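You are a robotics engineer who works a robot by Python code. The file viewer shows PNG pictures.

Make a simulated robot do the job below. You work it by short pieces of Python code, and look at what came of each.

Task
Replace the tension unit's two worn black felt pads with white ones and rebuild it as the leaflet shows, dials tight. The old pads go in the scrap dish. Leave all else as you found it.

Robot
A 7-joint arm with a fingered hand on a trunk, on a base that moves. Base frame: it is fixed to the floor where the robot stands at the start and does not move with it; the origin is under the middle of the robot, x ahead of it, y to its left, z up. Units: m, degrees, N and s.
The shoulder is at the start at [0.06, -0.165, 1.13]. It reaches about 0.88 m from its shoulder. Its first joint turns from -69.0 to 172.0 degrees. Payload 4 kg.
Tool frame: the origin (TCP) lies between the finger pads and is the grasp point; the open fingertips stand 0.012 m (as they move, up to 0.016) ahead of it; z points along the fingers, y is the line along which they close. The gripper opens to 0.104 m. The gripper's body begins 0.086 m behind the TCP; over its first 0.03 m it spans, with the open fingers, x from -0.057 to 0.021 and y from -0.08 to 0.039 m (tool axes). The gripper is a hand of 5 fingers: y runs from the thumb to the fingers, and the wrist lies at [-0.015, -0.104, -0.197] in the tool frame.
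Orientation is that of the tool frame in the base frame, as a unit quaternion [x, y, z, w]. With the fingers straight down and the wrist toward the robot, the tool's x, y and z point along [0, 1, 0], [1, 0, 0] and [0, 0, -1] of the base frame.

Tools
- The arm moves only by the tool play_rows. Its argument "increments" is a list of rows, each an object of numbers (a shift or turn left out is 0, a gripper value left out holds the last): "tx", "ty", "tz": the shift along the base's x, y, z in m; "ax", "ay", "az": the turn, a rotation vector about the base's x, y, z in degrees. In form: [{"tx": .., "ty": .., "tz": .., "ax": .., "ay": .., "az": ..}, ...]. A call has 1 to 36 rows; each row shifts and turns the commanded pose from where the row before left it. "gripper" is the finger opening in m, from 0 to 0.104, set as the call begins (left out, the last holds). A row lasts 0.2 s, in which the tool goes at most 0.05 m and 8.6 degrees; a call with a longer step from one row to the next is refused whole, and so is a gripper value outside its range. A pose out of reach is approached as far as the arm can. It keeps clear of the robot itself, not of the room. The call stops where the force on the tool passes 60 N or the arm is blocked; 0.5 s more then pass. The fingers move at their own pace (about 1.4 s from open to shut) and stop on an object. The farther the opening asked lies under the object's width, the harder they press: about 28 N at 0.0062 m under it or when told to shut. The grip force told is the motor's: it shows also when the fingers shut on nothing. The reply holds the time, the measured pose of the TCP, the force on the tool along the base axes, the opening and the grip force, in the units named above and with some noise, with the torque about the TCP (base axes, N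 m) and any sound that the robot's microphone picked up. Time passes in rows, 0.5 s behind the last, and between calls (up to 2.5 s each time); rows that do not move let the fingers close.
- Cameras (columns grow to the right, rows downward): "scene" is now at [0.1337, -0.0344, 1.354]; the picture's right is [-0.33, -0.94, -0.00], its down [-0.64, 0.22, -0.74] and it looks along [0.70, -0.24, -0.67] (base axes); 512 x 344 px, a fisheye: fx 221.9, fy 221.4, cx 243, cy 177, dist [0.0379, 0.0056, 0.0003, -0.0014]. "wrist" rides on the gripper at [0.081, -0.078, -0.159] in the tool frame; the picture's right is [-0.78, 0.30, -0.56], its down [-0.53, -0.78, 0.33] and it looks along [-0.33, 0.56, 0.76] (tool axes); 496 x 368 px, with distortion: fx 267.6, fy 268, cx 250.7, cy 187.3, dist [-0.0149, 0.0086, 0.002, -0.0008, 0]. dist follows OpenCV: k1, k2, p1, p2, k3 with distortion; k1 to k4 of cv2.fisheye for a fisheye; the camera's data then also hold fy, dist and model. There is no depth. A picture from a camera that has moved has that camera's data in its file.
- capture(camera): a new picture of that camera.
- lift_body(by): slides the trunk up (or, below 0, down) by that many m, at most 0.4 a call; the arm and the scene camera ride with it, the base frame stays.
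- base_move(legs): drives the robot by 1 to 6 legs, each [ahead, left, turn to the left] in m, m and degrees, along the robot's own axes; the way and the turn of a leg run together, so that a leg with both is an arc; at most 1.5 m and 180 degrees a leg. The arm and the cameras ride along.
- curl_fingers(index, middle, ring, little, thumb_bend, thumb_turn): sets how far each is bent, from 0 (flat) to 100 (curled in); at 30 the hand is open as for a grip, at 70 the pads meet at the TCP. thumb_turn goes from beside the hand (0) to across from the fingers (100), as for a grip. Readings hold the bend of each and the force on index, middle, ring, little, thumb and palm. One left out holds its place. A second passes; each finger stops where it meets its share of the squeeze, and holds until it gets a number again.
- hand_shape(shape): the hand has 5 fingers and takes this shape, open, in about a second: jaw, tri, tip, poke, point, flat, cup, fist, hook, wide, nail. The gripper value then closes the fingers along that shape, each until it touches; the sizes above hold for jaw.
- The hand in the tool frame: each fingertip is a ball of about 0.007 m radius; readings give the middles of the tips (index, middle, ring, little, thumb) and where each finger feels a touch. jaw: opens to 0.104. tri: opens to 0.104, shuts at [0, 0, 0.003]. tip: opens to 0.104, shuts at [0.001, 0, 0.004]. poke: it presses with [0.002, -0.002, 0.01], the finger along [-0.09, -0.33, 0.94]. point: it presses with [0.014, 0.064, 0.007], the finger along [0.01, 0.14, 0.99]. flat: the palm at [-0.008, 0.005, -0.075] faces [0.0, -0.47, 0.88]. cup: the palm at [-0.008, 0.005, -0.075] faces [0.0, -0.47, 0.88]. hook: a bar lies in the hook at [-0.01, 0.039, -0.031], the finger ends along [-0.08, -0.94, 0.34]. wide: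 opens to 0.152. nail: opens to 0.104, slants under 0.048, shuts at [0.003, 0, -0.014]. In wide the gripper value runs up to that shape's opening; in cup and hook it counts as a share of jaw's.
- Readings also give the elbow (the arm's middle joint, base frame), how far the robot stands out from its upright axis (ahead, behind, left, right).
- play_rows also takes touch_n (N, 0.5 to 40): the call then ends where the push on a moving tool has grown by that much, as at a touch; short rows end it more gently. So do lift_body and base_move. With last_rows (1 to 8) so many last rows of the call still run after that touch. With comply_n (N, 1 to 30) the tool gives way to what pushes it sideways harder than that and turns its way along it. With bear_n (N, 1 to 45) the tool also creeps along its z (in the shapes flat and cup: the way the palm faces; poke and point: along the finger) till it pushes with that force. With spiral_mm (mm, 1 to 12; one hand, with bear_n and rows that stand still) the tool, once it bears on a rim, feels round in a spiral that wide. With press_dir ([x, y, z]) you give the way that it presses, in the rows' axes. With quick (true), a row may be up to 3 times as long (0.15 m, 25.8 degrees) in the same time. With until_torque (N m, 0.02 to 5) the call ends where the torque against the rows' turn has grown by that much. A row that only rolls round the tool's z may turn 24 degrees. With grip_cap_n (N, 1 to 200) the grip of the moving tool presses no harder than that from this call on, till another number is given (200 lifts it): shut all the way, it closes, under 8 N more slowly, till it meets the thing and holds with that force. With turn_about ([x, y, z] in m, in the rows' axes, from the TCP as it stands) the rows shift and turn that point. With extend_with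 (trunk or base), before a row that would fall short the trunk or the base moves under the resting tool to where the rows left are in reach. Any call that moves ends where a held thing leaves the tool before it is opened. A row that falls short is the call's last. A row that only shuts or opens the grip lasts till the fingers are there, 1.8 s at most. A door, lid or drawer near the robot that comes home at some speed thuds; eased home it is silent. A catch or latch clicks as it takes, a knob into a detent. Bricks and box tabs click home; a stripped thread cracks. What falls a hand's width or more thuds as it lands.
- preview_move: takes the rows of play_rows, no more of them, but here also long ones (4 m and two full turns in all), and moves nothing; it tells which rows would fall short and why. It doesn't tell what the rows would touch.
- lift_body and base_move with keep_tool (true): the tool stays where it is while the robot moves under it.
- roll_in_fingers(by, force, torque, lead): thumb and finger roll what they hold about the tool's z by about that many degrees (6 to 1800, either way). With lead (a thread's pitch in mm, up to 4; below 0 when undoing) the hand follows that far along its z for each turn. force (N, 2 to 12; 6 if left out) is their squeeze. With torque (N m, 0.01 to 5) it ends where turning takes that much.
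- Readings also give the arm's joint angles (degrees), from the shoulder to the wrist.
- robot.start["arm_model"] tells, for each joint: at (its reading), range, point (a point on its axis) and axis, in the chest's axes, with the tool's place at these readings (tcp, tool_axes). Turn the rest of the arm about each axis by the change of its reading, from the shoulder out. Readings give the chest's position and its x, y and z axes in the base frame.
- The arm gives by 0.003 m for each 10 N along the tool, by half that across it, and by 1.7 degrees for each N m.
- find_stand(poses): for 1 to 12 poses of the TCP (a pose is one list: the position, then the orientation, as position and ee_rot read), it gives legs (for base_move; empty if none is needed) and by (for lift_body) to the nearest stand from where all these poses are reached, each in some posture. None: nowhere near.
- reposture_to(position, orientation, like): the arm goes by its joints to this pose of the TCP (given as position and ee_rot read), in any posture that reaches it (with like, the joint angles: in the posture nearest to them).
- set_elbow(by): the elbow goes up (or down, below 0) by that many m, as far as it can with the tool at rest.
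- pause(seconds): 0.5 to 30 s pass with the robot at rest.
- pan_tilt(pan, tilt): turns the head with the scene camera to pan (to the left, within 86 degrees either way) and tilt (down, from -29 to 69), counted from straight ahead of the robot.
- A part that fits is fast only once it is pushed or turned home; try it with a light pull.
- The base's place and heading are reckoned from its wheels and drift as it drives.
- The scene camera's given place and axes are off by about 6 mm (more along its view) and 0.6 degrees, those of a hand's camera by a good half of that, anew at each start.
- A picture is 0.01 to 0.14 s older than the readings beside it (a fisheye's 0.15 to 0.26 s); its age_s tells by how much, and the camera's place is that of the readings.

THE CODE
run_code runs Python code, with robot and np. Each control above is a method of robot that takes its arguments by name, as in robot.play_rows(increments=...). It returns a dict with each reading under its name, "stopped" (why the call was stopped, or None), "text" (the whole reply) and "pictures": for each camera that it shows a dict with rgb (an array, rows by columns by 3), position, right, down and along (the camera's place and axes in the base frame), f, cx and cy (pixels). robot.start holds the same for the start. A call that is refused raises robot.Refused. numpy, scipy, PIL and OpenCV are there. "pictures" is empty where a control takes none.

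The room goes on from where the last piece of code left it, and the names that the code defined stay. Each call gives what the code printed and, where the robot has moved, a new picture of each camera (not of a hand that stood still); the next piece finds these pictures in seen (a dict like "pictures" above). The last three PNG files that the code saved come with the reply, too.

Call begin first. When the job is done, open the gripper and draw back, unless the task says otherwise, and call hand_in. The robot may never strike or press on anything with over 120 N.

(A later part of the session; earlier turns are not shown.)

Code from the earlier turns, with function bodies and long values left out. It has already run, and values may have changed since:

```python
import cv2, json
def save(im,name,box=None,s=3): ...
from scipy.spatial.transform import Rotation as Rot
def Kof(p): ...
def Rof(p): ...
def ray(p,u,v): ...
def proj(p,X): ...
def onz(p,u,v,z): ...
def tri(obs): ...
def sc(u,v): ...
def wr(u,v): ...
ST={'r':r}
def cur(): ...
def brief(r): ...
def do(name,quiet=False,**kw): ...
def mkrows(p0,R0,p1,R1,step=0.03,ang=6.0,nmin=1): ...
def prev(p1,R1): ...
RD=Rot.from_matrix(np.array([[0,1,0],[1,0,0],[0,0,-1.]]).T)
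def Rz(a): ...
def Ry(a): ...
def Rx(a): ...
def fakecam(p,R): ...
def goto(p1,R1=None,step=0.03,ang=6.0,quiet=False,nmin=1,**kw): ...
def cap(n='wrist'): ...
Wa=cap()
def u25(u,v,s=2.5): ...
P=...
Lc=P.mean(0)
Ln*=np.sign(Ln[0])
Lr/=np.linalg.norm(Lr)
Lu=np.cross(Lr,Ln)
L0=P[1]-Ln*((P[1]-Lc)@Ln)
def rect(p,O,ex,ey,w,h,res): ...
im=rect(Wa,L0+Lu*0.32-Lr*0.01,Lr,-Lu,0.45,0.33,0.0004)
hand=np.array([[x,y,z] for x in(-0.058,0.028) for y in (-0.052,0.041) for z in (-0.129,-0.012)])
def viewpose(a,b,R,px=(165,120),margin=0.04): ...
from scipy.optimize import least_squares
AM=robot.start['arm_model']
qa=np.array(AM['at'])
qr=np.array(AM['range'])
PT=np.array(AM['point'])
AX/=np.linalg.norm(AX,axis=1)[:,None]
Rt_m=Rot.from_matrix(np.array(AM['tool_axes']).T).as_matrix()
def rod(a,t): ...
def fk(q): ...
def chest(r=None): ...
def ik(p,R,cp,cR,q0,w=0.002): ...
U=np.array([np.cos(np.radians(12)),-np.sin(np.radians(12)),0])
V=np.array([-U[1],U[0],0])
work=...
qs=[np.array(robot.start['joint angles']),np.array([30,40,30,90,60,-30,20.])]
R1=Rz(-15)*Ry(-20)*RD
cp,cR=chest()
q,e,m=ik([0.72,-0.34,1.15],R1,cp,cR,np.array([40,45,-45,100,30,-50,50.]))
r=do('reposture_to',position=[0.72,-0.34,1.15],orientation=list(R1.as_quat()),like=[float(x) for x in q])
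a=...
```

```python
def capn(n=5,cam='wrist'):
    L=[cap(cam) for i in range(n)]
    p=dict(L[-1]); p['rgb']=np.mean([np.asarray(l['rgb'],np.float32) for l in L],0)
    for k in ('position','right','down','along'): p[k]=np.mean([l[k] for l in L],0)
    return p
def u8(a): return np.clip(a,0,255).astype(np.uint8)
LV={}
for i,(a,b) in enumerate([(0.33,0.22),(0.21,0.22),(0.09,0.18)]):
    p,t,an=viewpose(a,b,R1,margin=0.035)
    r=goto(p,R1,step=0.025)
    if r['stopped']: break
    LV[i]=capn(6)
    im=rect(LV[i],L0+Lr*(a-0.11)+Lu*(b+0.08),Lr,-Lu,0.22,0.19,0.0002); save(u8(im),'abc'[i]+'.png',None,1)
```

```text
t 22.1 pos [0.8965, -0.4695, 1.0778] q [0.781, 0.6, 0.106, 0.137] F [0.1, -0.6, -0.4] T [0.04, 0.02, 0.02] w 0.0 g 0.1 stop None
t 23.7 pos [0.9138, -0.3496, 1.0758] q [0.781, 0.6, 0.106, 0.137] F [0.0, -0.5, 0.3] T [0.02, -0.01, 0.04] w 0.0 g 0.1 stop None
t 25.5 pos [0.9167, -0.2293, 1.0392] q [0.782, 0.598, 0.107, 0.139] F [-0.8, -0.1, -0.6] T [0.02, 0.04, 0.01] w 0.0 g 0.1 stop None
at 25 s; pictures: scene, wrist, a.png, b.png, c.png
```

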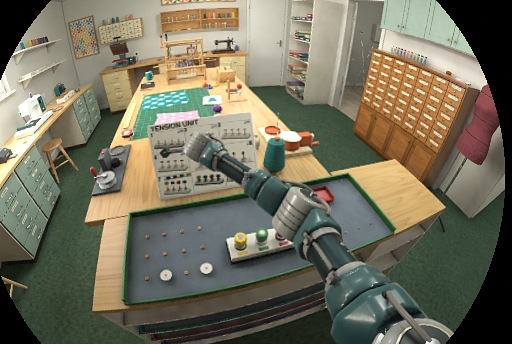

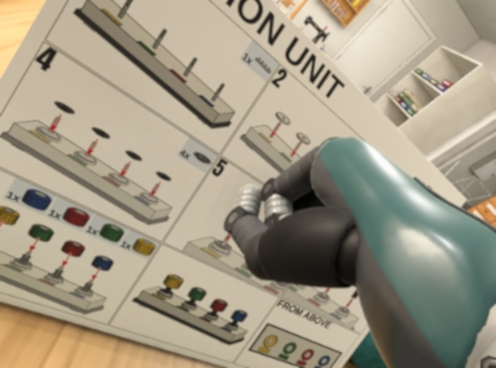

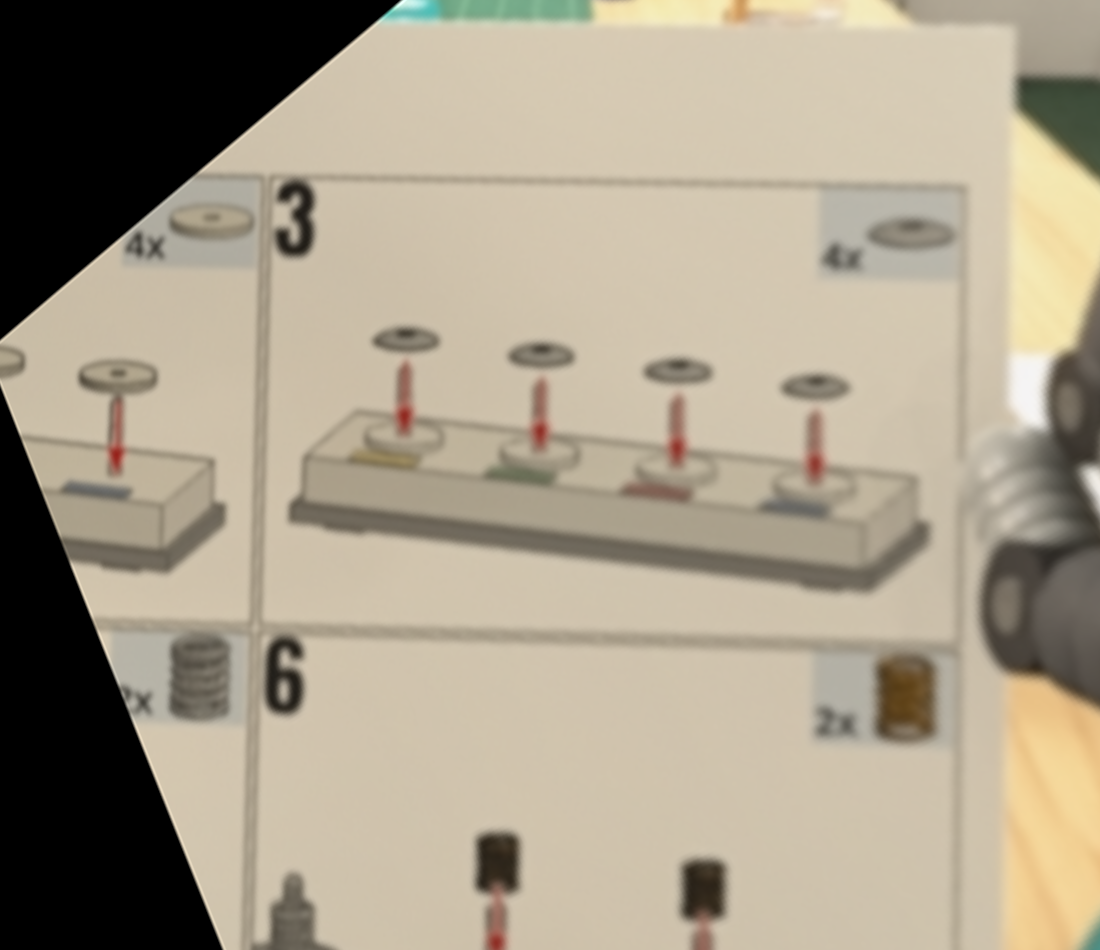

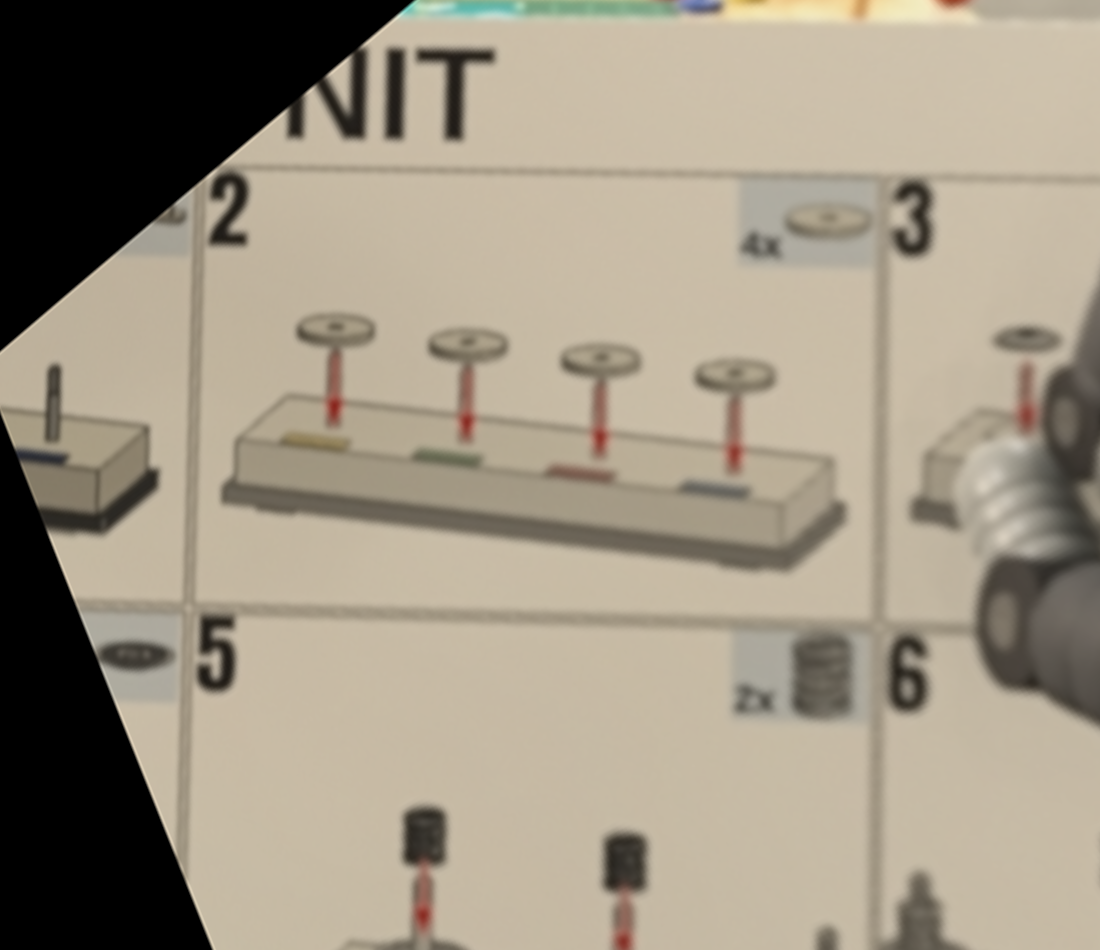

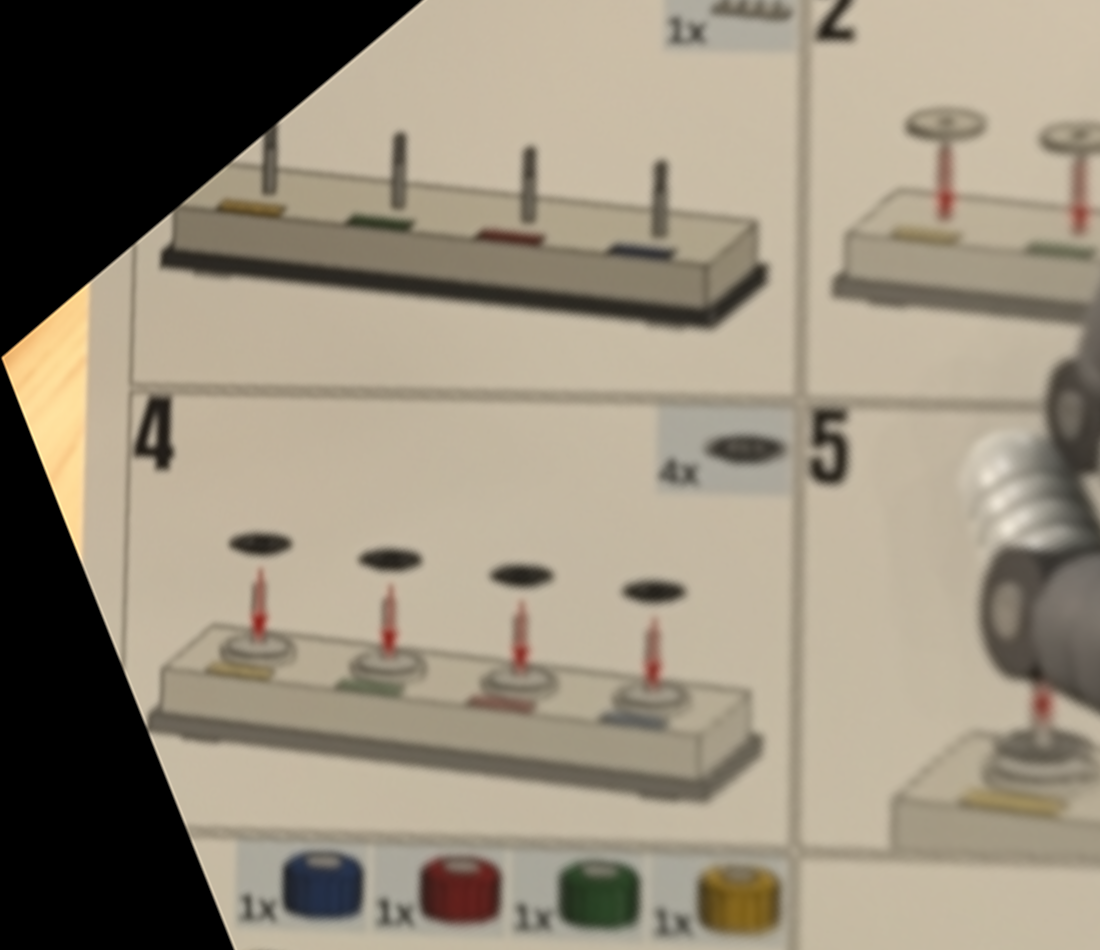

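```python
for i,(a,b) in enumerate([(0.22,0.125),(0.33,0.14)]):
    p,t,an=viewpose(a,b,R1,margin=0.035)
    r=goto(p,R1,step=0.025)
    if r['stopped']: break
    LV[3+i]=capn(6)
    im=rect(LV[3+i],L0+Lr*(a-0.11)+Lu*(b+0.07),Lr,-Lu,0.22,0.19,0.0002); save(u8(im),'abc'[i]+'.png',None,1)
```

```text
t 27.2 pos [0.8674, -0.3528, 0.9958] q [0.782, 0.598, 0.107, 0.139] F [0.1, -0.8, -0.7] T [-0.01, 0.04, 0.02] w 0.0 g 0.0 stop None
t 28.7 pos [0.8582, -0.4622, 1.004] q [0.781, 0.6, 0.104, 0.137] F [0.2, 0.2, -0.1] T [-0.02, 0.01, 0.01] w 0.0 g 0.0 stop None
at 29 s; pictures: scene, wrist, a.png, b.png
```

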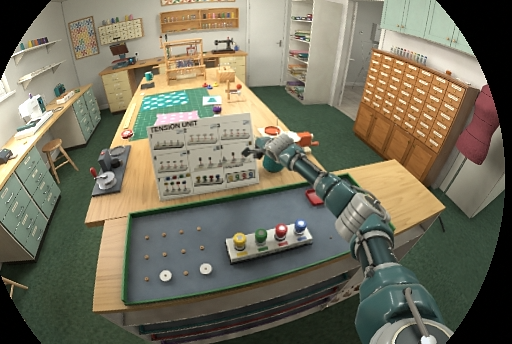

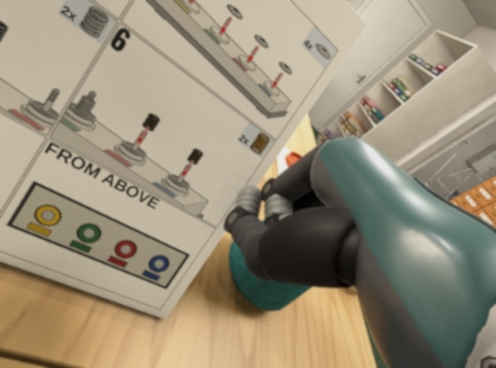

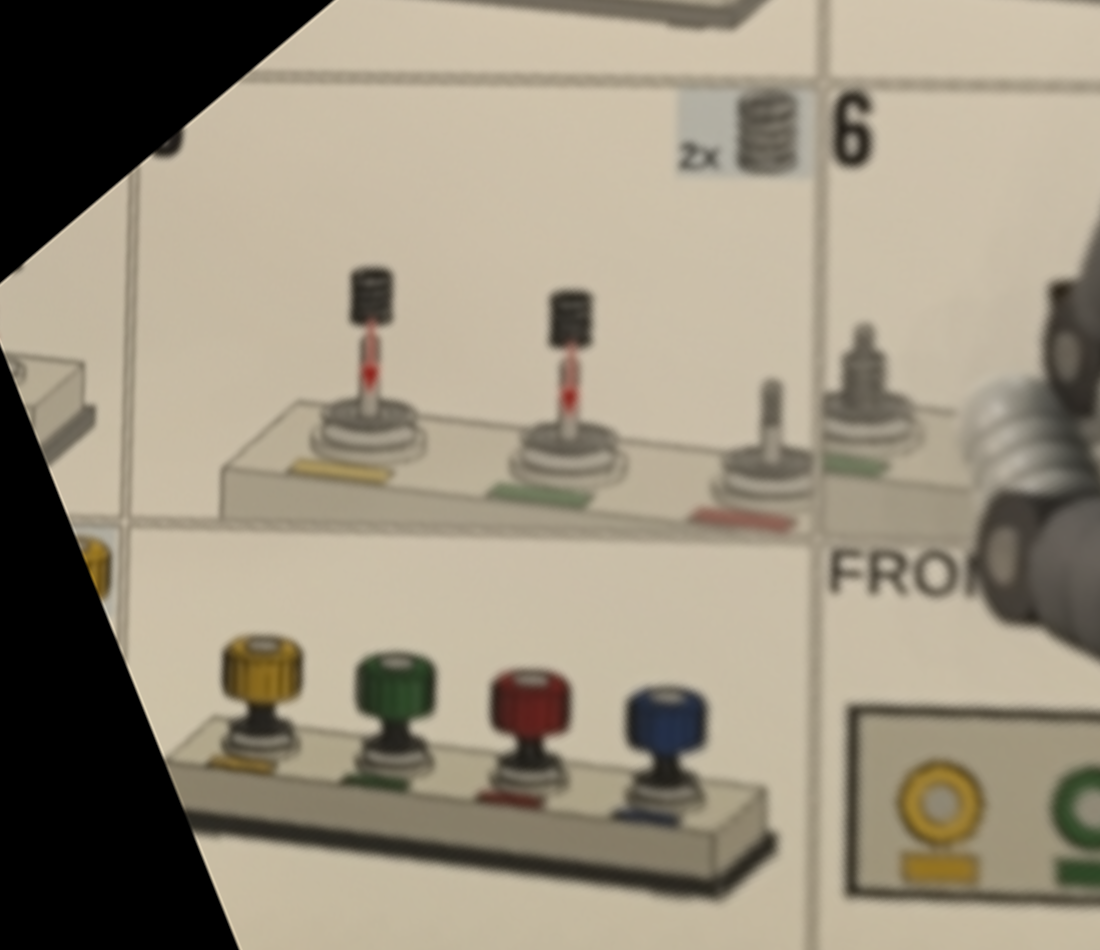

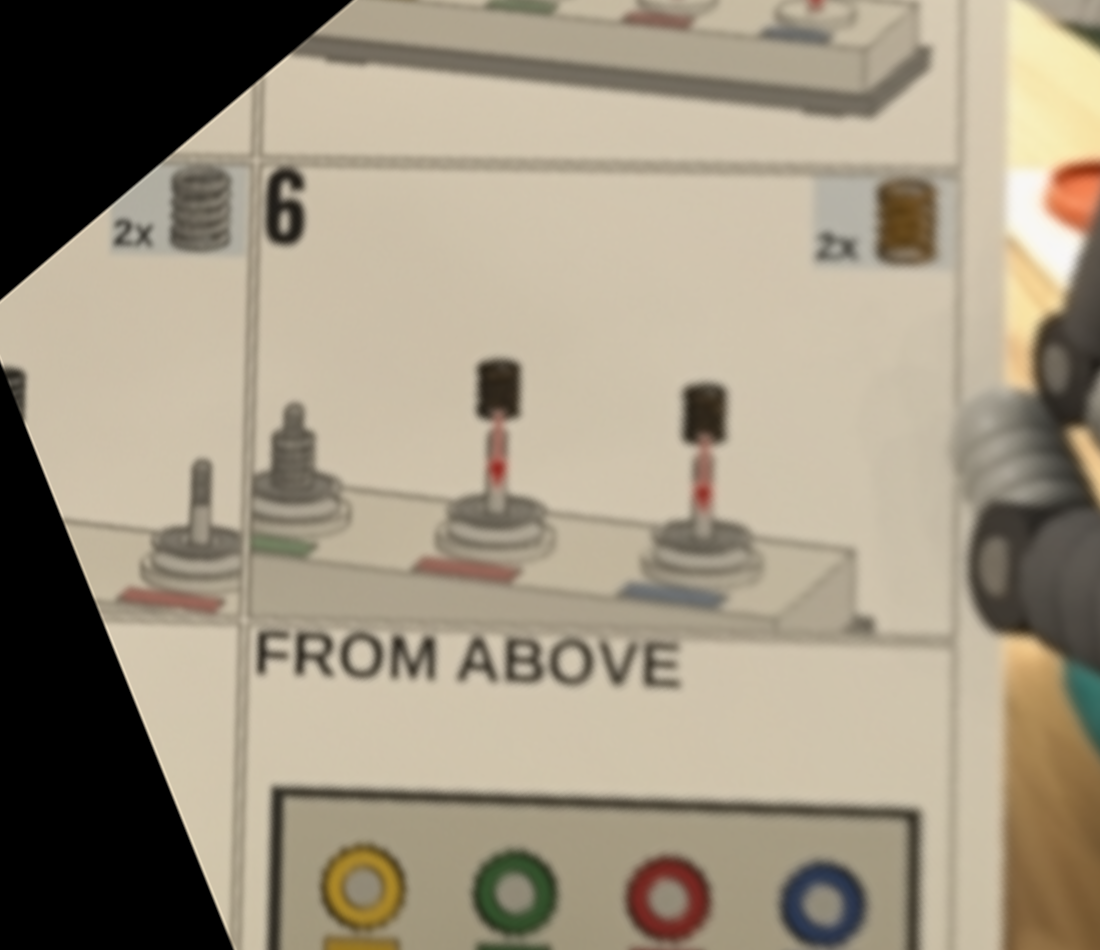

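```python
r=goto([0.78,-0.42,1.06],R1)
RW=Rz(-12)*RD
r=goto([0.60,-0.39,1.02],RW)
print(r['joint angles'])
V1=capn(5); save(u8(V1['rgb']),'a.png',(0,0,330,330),3.5)
```

```text
t 30.1 pos [0.7809, -0.4193, 1.0606] q [0.781, 0.6, 0.104, 0.137] F [0.3, -1.1, 0.3] T [0.03, 0.0, 0.0] w 0.0 g 0.2 stop None
t 32.1 pos [0.5997, -0.3872, 1.0221] q [0.777, 0.629, 0.0, -0.001] F [-0.6, 0.2, -0.5] T [0.02, -0.02, 0.01] w 0.0 g 0.1 stop None
[51.3, 66.2, -53.8, 114.7, 50.4, -69.3, 46.6]
at 32 s; pictures: scene, wrist, a.png
```

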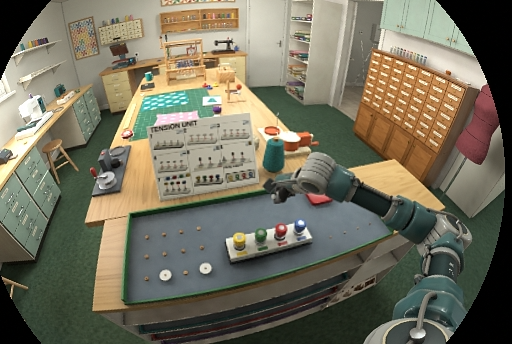

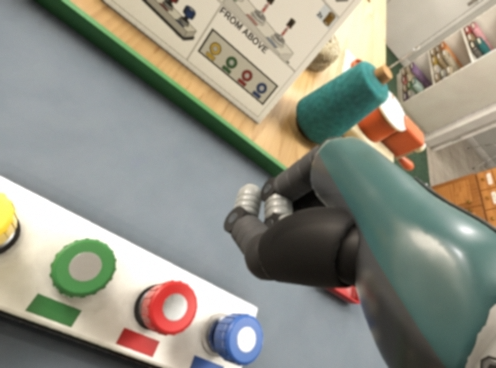

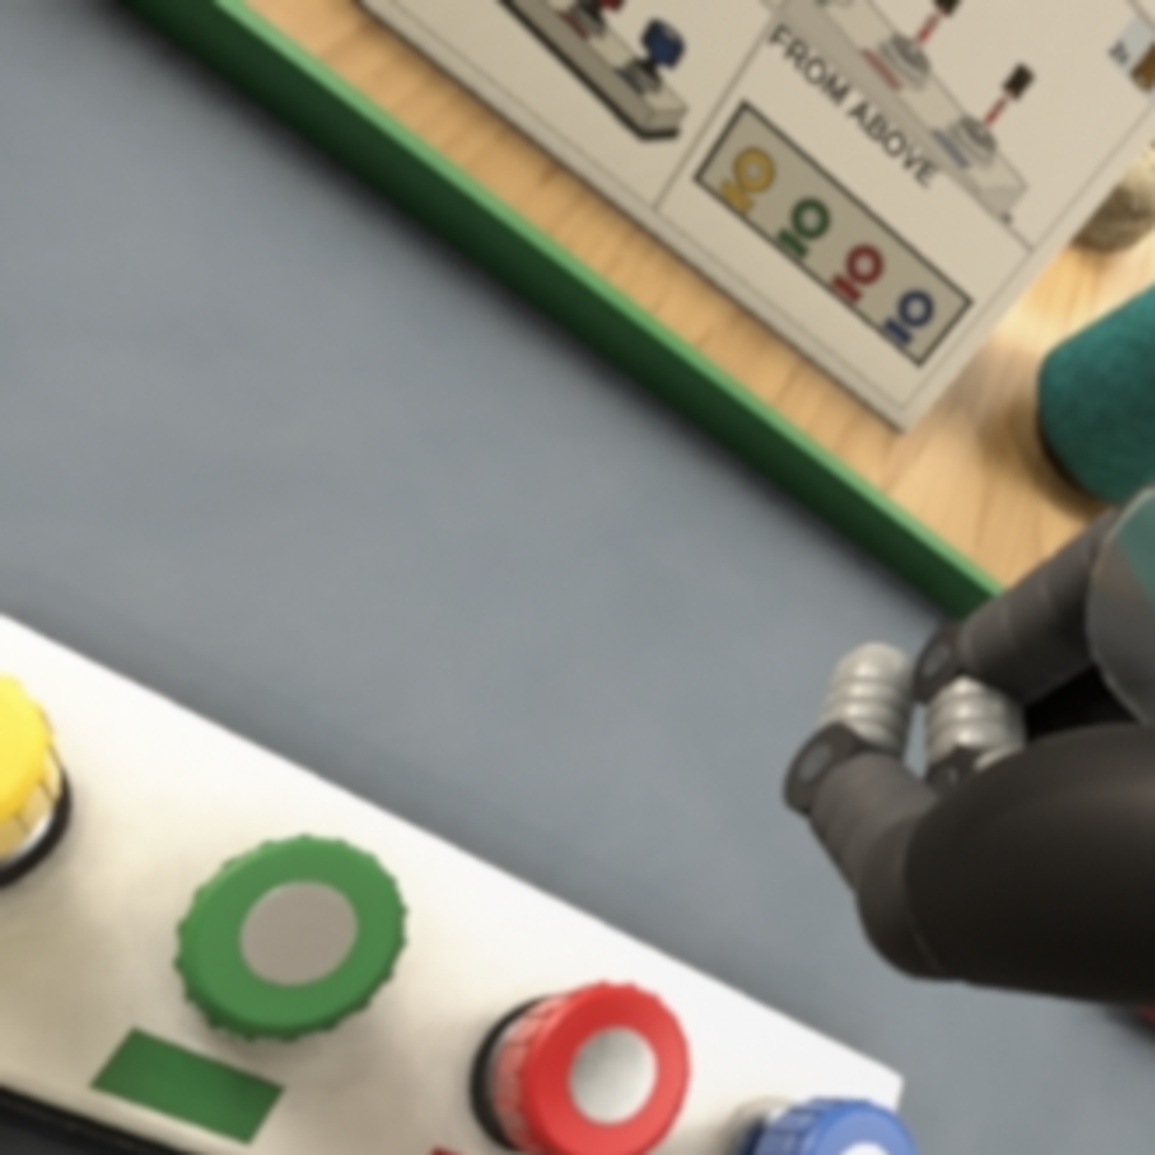

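```python
rng=np.random.default_rng(0)
UC=np.array([0.570,-0.335,0.0])
def uv_(p): p=np.atleast_2d(p); return np.c_[p@U,p@V,p[:,2]]
print(uv_(UC))
handpts=np.array([[x,y,z] for x in np.linspace(-0.058,0.028,4) for y in np.linspace(-0.052,0.041,4) for z in (-0.09,-0.05,-0.012)]+[[x,y,z] for x in(-0.06,0,0.1) for y in(-0.1,-0.05,0.0) for z in(-0.13,-0.16)]+[[x,y,-0.197] for x in(-0.07,0.04) for y in(-0.16,-0.05)])
def clear(p,R):
    q=uv_(R.apply(handpts)+p); c=uv_(UC)[0]
    d=np.abs(q-[c[0],c[1],0.93])-[0.05,0.16,0.04]
    return min(np.linalg.norm(np.maximum(d,0),axis=1).min(),q[:,2].min()-0.905)
def findview(T,n=4000,el=25):
    cp,cR=chest(); C=[]
    for i in range(n):
        R=Rz(rng.uniform(-60,40))*Ry(rng.uniform(-75,0))*Rx(rng.uniform(-40,40))*RD
        px=(rng.uniform(70,190),rng.uniform(70,300)); o,d=ray(fakecam([0,0,0],R),*px)
        e=np.degrees(np.arcsin(-d[2]))
        if not(el-8<e<el+5): continue
        for t in (0.16,0.18,0.2,0.22,0.25):
            p=T-d*t-o
            if clear(p,R)>0.025: C.append((t,p,R,px,e)); break
    C.sort(key=lambda c:c[0]); out=[]
    for t,p,R,px,e in C[:80]:
        q,er,m=ik(p,R,cp,cR,np.array(ST['r']['joint angles']))
        if er<0.005 and m>6: out.append((t,p,R,px,e,q,m))
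    return out
o=findview(np.array([0.567,-0.35,0.925]))
for c in o[:12]: print(c[0],c[1],(c[2]*RD.inv()).as_euler('ZYX',degrees=True).round(),np.round(c[3]),round(c[4]),c[5].round(),round(c[6]))
```

```text
[[ 0.6272 -0.2092  0.    ]]
0.2 [ 0.4572 -0.3866  0.9919] [-39. -29. -39.] [ 83. 107.] 28 [-10.   4. -15. 130. -68. -84.  23.] 14
0.2 [ 0.4436 -0.3759  0.9715] [-49. -36. -31.] [ 84. 105.] 23 [ -9.  16. -25. 128. -69. -98.  44.] 16
0.22 [ 0.4937 -0.3889  1.006 ] [-52. -62.   7.] [ 79. 287.] 24 [-14.  45. -33. 128. -73. -82.  97.] 16
0.22 [ 0.4888 -0.4019  1.0023] [-13. -34. -37.] [ 95. 157.] 27 [ -1.  59. -39. 138. -37. -88.  59.] 6
0.22 [ 0.4635 -0.3438  0.9664] [-59. -39. -19.] [116. 156.] 24 [-12.   1. -21. 124. -80. -88.  51.] 20
0.22 [ 0.4629 -0.3537  0.9937] [-46. -42. -32.] [ 86. 161.] 23 [-11.   6. -24. 126. -81. -88.  42.] 18
0.22 [ 0.4844 -0.4213  0.9826] [-29. -48.  -9.] [ 72. 196.] 26 [-12.  69. -37. 133. -49. -79. 101.] 11
0.22 [ 0.4928 -0.3783  1.0024] [-21. -47. -33.] [ 93. 207.] 22 [ -7.  44. -37. 133. -60. -87.  62.] 11
0.22 [ 0.5058 -0.4     1.0077] [-21. -56. -14.] [ 80. 254.] 25 [-13.  62. -34. 131. -61. -74.  95.] 13
0.22 [ 0.4623 -0.3634  0.9728] [-52. -35. -18.] [109. 155.] 29 [ -8.  19. -26. 131. -61. -97.  51.] 13
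0.22 [ 0.4527 -0.3728  0.9795] [-41. -30. -29.] [108. 120.] 28 [ -7.  23. -26. 134. -56. -99.  39.] 10
0.22 [ 0.481  -0.3586  1.0118] [-43. -40. -34.] [ 77. 189.] 28 [ -4.  11. -27. 127. -75. -93.  37.] 17
at 32 s; pictures: none, as the robot has not moved
```

```python
c=o[7]
r=goto([0.54,-0.39,1.05],RW)
print(prev(c[1]+[0,0,0.04],c[2])[:300])
r=do('reposture_to',position=[float(x) for x in c[1]+[0,0,0.05]],orientation=list(c[2].as_quat()),like=[float(x) for x in c[5]])
r=goto(c[1],c[2],step=0.015)
print(r['joint angles'])
V2=capn(6)
def look(p,T,half=0.05,n=900,ar=1.0,sharp=0):
    # upright virtual view centred on T
    o=np.array(p['position']); d=np.array(T)-o; L=np.linalg.norm(d); d/=L
    ex=np.cross(d,[0,0,1]) if abs(d[2])<0.98 else -V.copy(); ex=ex-d*(ex@d); ex/=np.linalg.norm(ex); ey=np.cross(d,ex)
    q=dict(p); img=np.asarray(p['rgb'],np.float32)
    if sharp: img=img+sharp*(img-cv2.GaussianBlur(img,(0,0),1.3))
    q['rgb']=img
    return u8(rect(q,np.array(T)-ex*half-ey*half*ar,ex,ey,2*half,2*half*ar,2*half/n))
save(look(V2,[0.57,-0.335,0.93],0.14,1400,0.45,1.0),'a.png',None,1)
```

```text
t 33.3 pos [0.5404, -0.3915, 1.0478] q [0.777, 0.629, 0.002, 0.001] F [-0.6, 0.0, 0.4] T [-0.01, -0.04, -0.02] w 0.0 g 0.1 stop None
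every row is in reach
fingertips at the last pose, as now bent (base frame): [[0.471, -0.331, 1.069], [0.459, -0.341, 1.074], [0.445, -0.346, 1.08], [0.435, -0.351, 1.087], [0.509, -0.356, 1.059]]
t 36.9 pos [0.4918, -0.3781, 1.052] q [0.789, 0.406, 0.007, 0.461] F [0.1, -0.1, -0.3] T [-0.02, 0.01, -0.03] w 0.0 g 0.0 stop None
t 38.0 pos [0.4933, -0.3772, 1.0022] q [0.789, 0.404, 0.008, 0.463] F [-0.3, 0.8, 0.4] T [-0.01, -0.01, -0.02] w 0.0 g 0.0 stop None
[0.1, 48.3, -44.9, 132.6, -57.6, -93.1, 65.1]
at 38 s; pictures: scene, wrist, a.png
```

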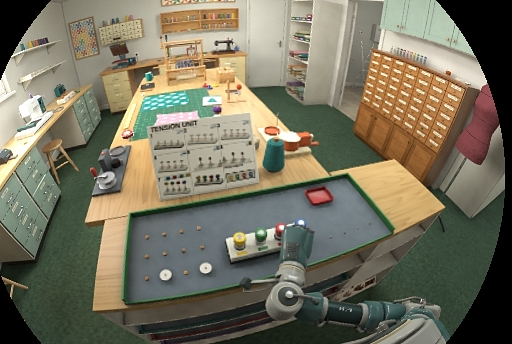

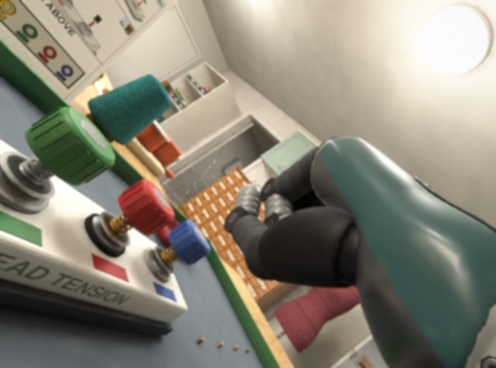

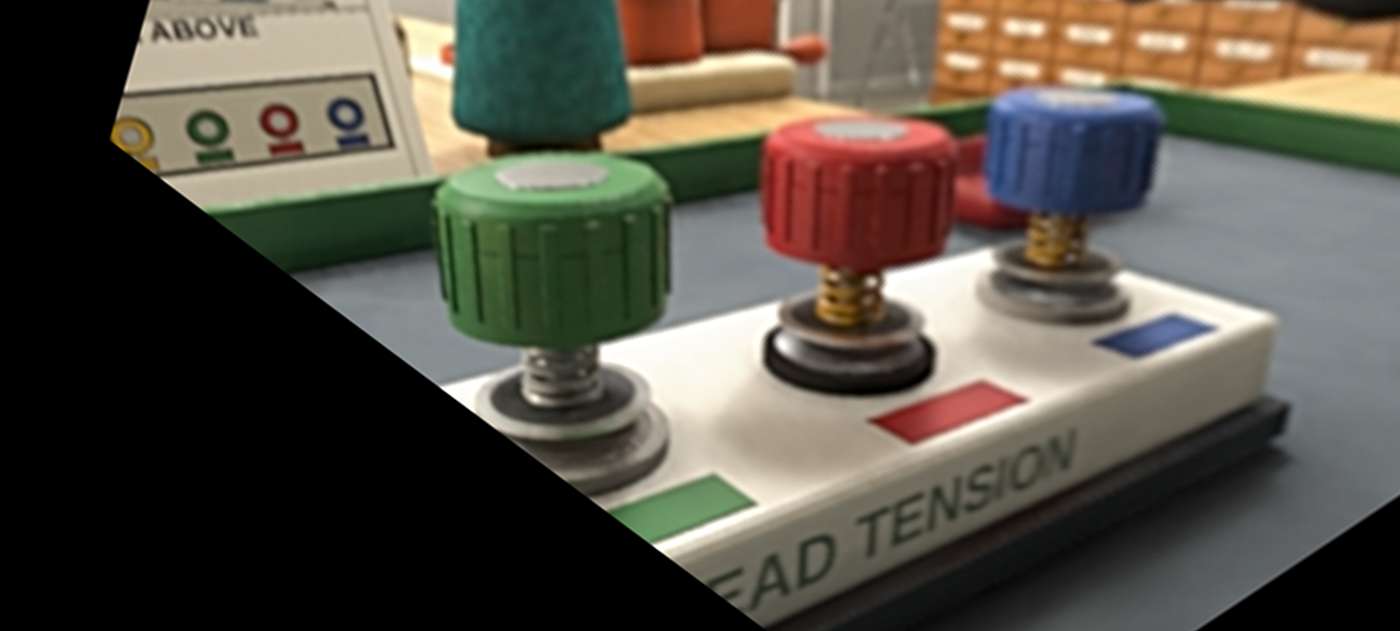

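```python
p0=c[1].copy()
r=goto(p0+V*0.045,c[2],step=0.02); V3=capn(6)
r=goto(p0+V*0.135,c[2],step=0.02); V4=capn(6)
print(prev(p0+V*0.28+[0,0,-0.0],c[2])[:200])
save(look(V3,[0.575,-0.30,0.93],0.10,1400,0.5,1.0),'a.png',None,1)
save(look(V4,[0.584,-0.235,0.93],0.10,1400,0.5,1.0),'b.png',None,1)
print(r['joint angles'],r['elbow'])
```

```text
t 39.1 pos [0.5017, -0.3339, 1.0031] q [0.787, 0.406, 0.004, 0.464] F [-0.1, -0.4, -0.3] T [-0.02, 0.02, 0.05] w 0.0 g 0.1 stop None
t 40.6 pos [0.5211, -0.249, 1.0029] q [0.788, 0.407, 0.009, 0.462] F [-0.7, 0.5, -0.2] T [0.02, 0.0, -0.02] w 0.0 g 0.1 stop None
every row is in reach
fingertips at the last pose, as now bent (base frame): [[0.53, -0.056, 1.029], [0.518, -0.066, 1.034], [0.504, -0.07, 1.039], [0.494, -0.076, 1.046], [0.568, -0.08, 1.02]]
[5.8, 23.4, -55.3, 125.7, -72.6, -97.0, 50.2] [0.17, -0.3253, 0.9604]
at 41 s; pictures: scene, wrist, a.png, b.png
```

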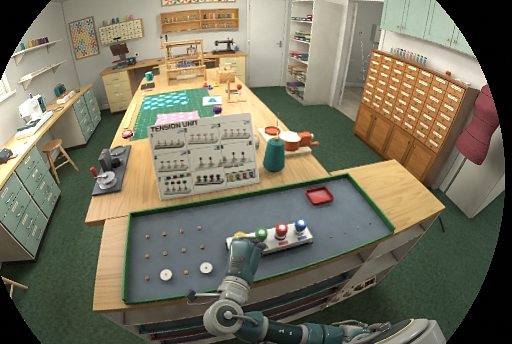

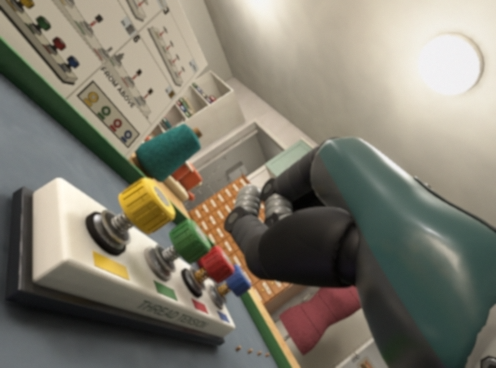

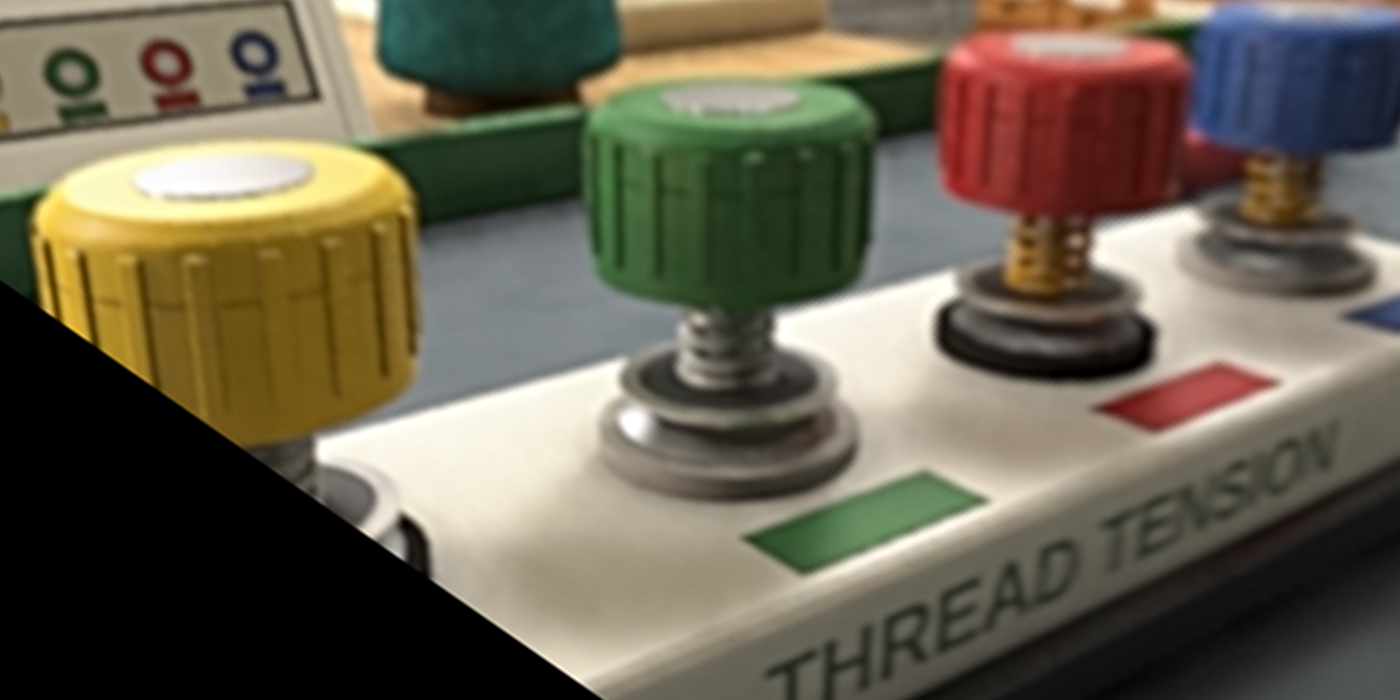

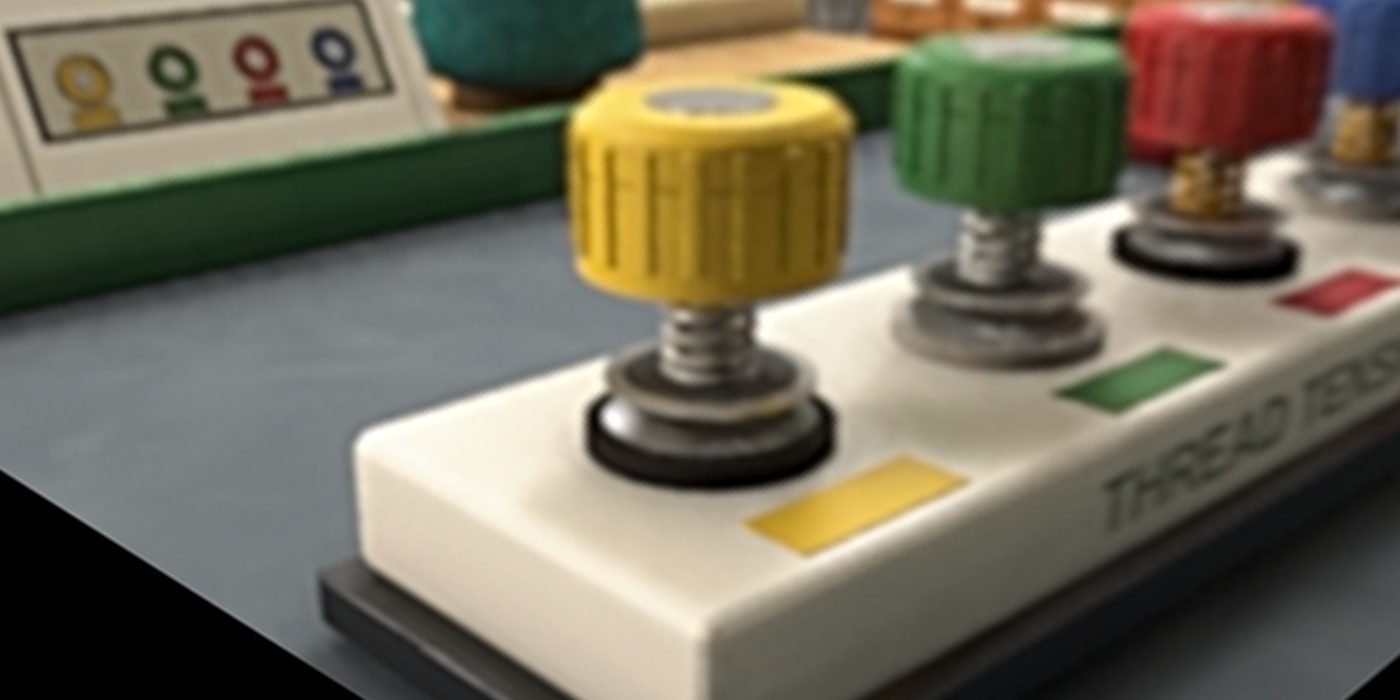

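```python
r=goto(p0+V*0.27+U*0.01,c[2],step=0.02); 
r=goto(p0+V*0.27+U*0.01-[0,0,0.02],c[2],step=0.02); V5=capn(6)
save(look(V5,[0.585,-0.12,0.89],0.09,1400,0.6,1.0),'a.png',None,1)
print(r['joint angles'],r['elbow'])
```

```text
t 43.1 pos [0.5582, -0.1152, 1.0012] q [0.789, 0.404, 0.007, 0.463] F [0.8, -0.3, -0.4] T [0.01, 0.01, 0.01] w 0.0 g 0.0 stop None
t 43.9 pos [0.5596, -0.1149, 0.9816] q [0.786, 0.409, 0.005, 0.464] F [0.4, -0.8, -0.7] T [0.0, 0.06, -0.02] w 0.0 g 0.0 stop None
[10.4, 1.7, -63.0, 104.8, -81.9, -99.8, 50.3] [0.2197, -0.2092, 0.9415]
at 44 s; pictures: scene, wrist, a.png
```

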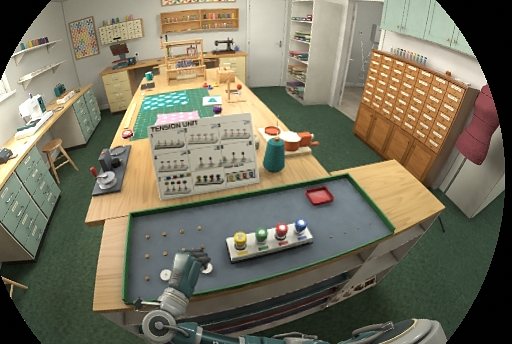

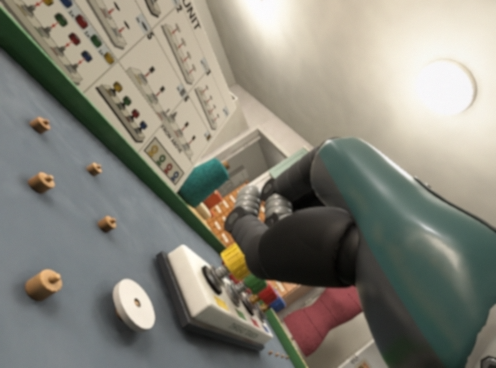

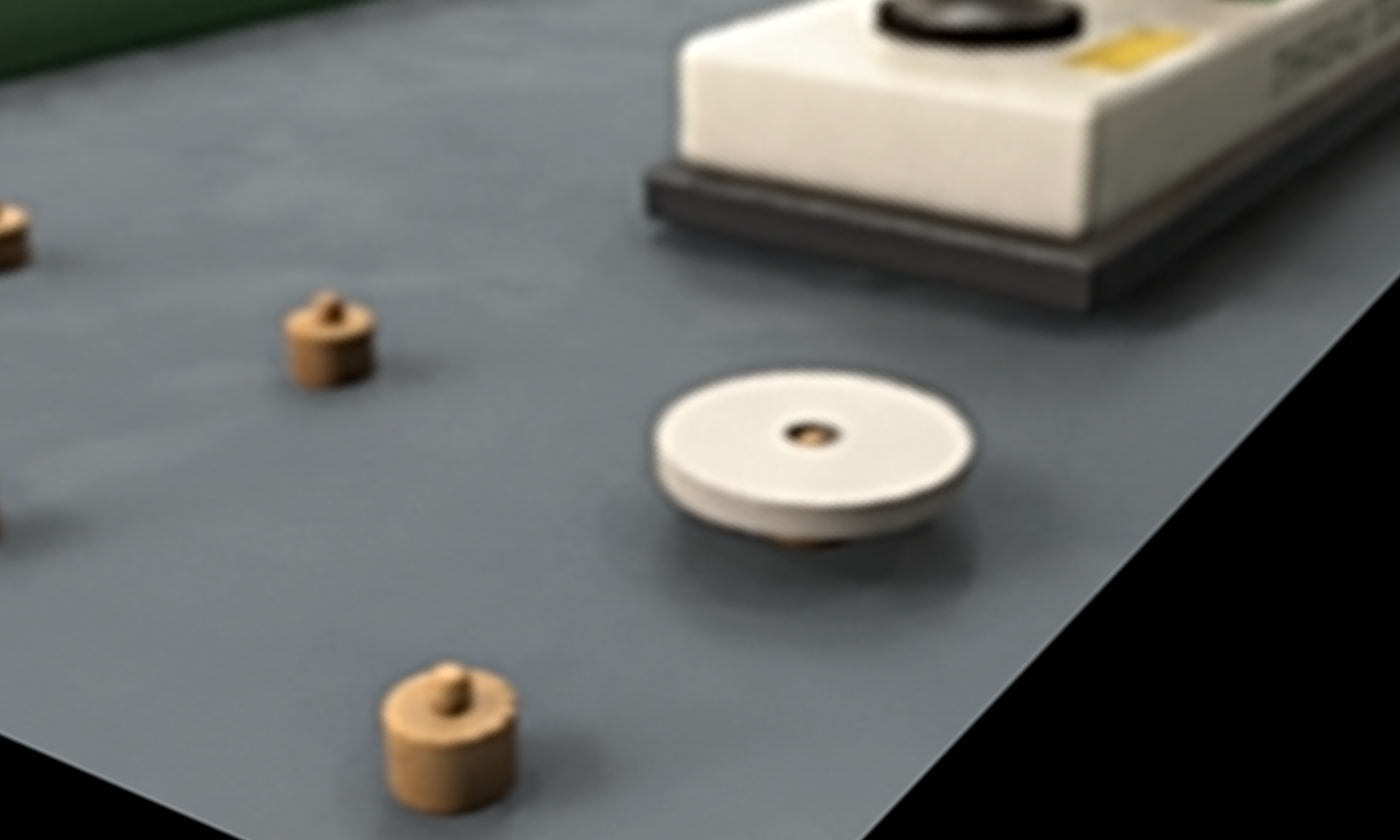

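```python
r=goto(cur()[0]+[0,0,0.07],c[2])
cp,cR=chest(); T=[0.62,-0.10,1.05]
q,e,m=ik(T,RW,cp,cR,np.array([46,30,-59,104,20,-75,56.]));print(q,m)
r=do('reposture_to',position=T,orientation=list(RW.as_quat()),like=[float(x) for x in q]); ST['R']=RW
print(r['joint angles'])
L=[robot.capture(camera='wrist') for i in range(6)]
print(L[0].keys())
for l in L: print(l['pictures']['wrist']['position'],l['pictures']['wrist']['along'],l.get('position'),l.get('ee_rot'))
L=[robot.pause(seconds=0.5) for i in range(5)]
for l in L: print(l['position'],l['ee_rot'],l['contact_force'],l['joint angles'])
```

```text
t 44.8 pos [0.5586, -0.1161, 1.0529] q [0.789, 0.404, 0.01, 0.463] F [0.5, -0.1, 0.3] T [-0.04, 0.03, -0.02] w 0.0 g 0.1 stop None
[ 76.2797  28.1232 -80.7903 117.1743  43.2627 -94.6113  83.5082] 20.38873342758751
t 48.1 pos [0.6199, -0.1004, 1.0518] q [0.778, 0.628, 0.003, 0.0] F [0.6, 0.2, 0.2] T [-0.01, -0.01, 0.02] w 0.0 g 0.0 stop None
[75.6, 26.7, -79.8, 116.9, 42.5, -96.2, 83.6]
dict_keys(['stopped', 'text', 'taken', 'pictures'])
[ 0.56   -0.0054  1.209 ] [ 0.4747 -0.4418 -0.7612] None None
[ 0.56   -0.0054  1.209 ] [ 0.4747 -0.4418 -0.7612] None None
[ 0.56   -0.0054  1.209 ] [ 0.4747 -0.4418 -0.7612] None None
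[ 0.56   -0.0054  1.209 ] [ 0.4747 -0.4418 -0.7612] None None
[ 0.56   -0.0054  1.209 ] [ 0.4747 -0.4418 -0.7612] None None
[ 0.56   -0.0054  1.209 ] [ 0.4747 -0.4418 -0.7612] None None
[0.6201, -0.1003, 1.0517] [0.778, 0.629, 0.002, 0.0] [0.1, -0.4, 0.5] [75.5, 26.6, -79.8, 116.9, 42.5, -96.2, 83.5]
[0.62, -0.1002, 1.0516] [0.778, 0.629, 0.002, 0.0] [0.2, 0.8, -0.5] [75.5, 26.6, -79.8, 116.9, 42.5, -96.2, 83.5]
[0.62, -0.1002, 1.0516] [0.778, 0.629, 0.002, 0.0] [0.0, -0.3, 0.0] [75.5, 26.6, -79.8, 116.9, 42.4, -96.2, 83.5]
[0.6201, -0.1002, 1.0516] [0.778, 0.629, 0.002, 0.0] [0.1, -0.7, 0.2] [75.5, 26.6, -79.8, 116.9, 42.4, -96.2, 83.5]
[0.6201, -0.1003, 1.0516] [0.778, 0.629, 0.002, 0.0] [-0.2, 0.2, 0.4] [75.5, 26.6, -79.8, 116.9, 42.4, -96.2, 83.5]
at 51 s; pictures: scene, wrist
```

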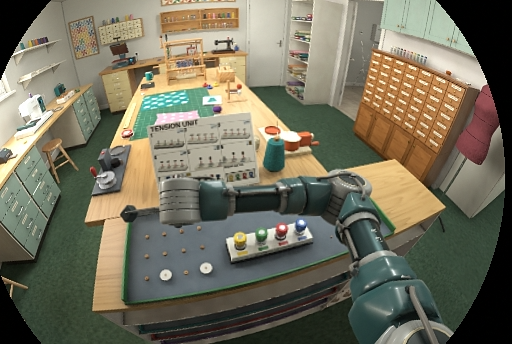

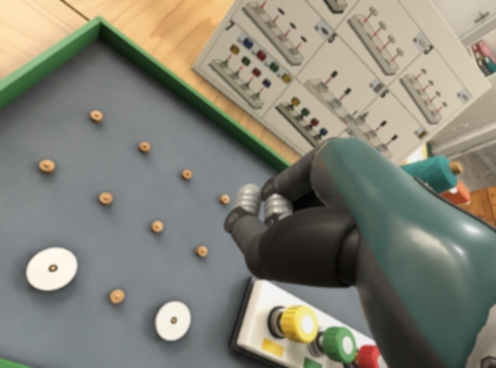

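```python
def shot(n=4):
    r=do('pause',quiet=True,seconds=0.5); p=capn(n)
    p['tp']=np.array(r['position']);p['tq']=np.array(r['ee_rot']);p['q']=r['joint angles'];p['r']=r
    return p
CV=[shot()]
def BP(u,v,z): return U*u+V*v+np.array([0,0,z])
for (u,v,z,yaw) in [(0.63,0.0,0.96,-12),(0.67,0.06,0.96,15),(0.66,-0.04,0.97,-45),(0.60,-0.12,1.0,-12),(0.62,-0.16,1.0,20),(0.60,-0.22,1.0,-12),(0.60,-0.22,1.0,-50),(0.60,-0.32,1.0,-12),(0.62,-0.48,0.99,-12),(0.66,-0.56,0.97,-12)]:
    R=Rz(yaw)*RD; T=BP(u,v,z)
    pv=prev(T,R)
    if not pv.startswith('every'): print('skip',u,v,pv[:150]); continue
    p_,_=cur()
    if p_[2]<0.995 and z>0.995: goto([p_[0],p_[1],1.0],quiet=True)
    r=goto(T,R,quiet=True)
    if r['stopped']: print(r['text']); break
    CV.append(shot()); print((CV[-1]['tp']-T)*1000,np.degrees((Rot.from_quat(CV[-1]['tq'])*R.inv()).as_rotvec()),CV[-1]['q'])
def mont(ims,cols,name,s=1):
    h,w=ims[0].shape[:2]; rows=-(-len(ims)//cols); M=np.zeros((rows*h,cols*w,3),np.uint8)
    for i,m in enumerate(ims): M[i//cols*h:i//cols*h+h,i%cols*w:i%cols*w+w]=u8(m)
    save(M,name,None,s)
mont([p['rgb'] for p in CV],3,'a.png')
```

```text
[-0.233  -0.3156 -1.4   ] [-0.3773  0.284  -0.0901] [67.7, 32.0, -87.0, 115.2, 32.3, -86.1, 84.1]
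[-0.2336  0.312   0.7   ] [0.2304 0.1121 0.1143] [71.9, 27.7, -88.1, 102.9, 42.9, -63.8, 56.2]
[1.2391 1.1476 0.1   ] [ 0.0439 -0.1059  0.178 ] [66.4, 27.1, -81.8, 106.7, 33.2, -104.7, 104.8]
[-0.6392 -1.1753 -1.5   ] [-0.3222  0.0339  0.071 ] [68.3, 55.3, -82.0, 129.7, 38.1, -80.7, 76.7]
[-0.4856  1.6089 -0.7   ] [ 0.2253  0.122  -0.4627] [70.5, 66.7, -82.1, 120.5, 61.3, -51.7, 28.9]
[-0.548  -0.7605  1.7   ] [ 0.0721 -0.089   0.071 ] [66.0, 73.1, -80.1, 128.5, 43.1, -65.1, 64.7]
[ 0.152   1.0395 -0.6   ] [ 0.0978  0.4013 -0.0142] [64.0, 59.8, -77.1, 126.9, 37.9, -98.4, 101.1]
[-0.4568 -0.0458  1.1   ] [ 0.2334 -0.106  -0.018 ] [63.0, 85.7, -77.9, 121.2, 52.8, -50.6, 49.1]
[ 1.0461 -1.5839 -0.2   ] [-0.2672 -0.2164 -0.1792] [60.0, 90.2, -76.3, 96.2, 81.2, -36.9, 10.7]
[ 1.2531  1.1844 -0.9   ] [0.2502 0.0552 0.2322] [59.3, 81.1, -73.8, 71.8, 99.6, -38.8, -15.6]
at 75 s; pictures: scene, wrist, a.png
```

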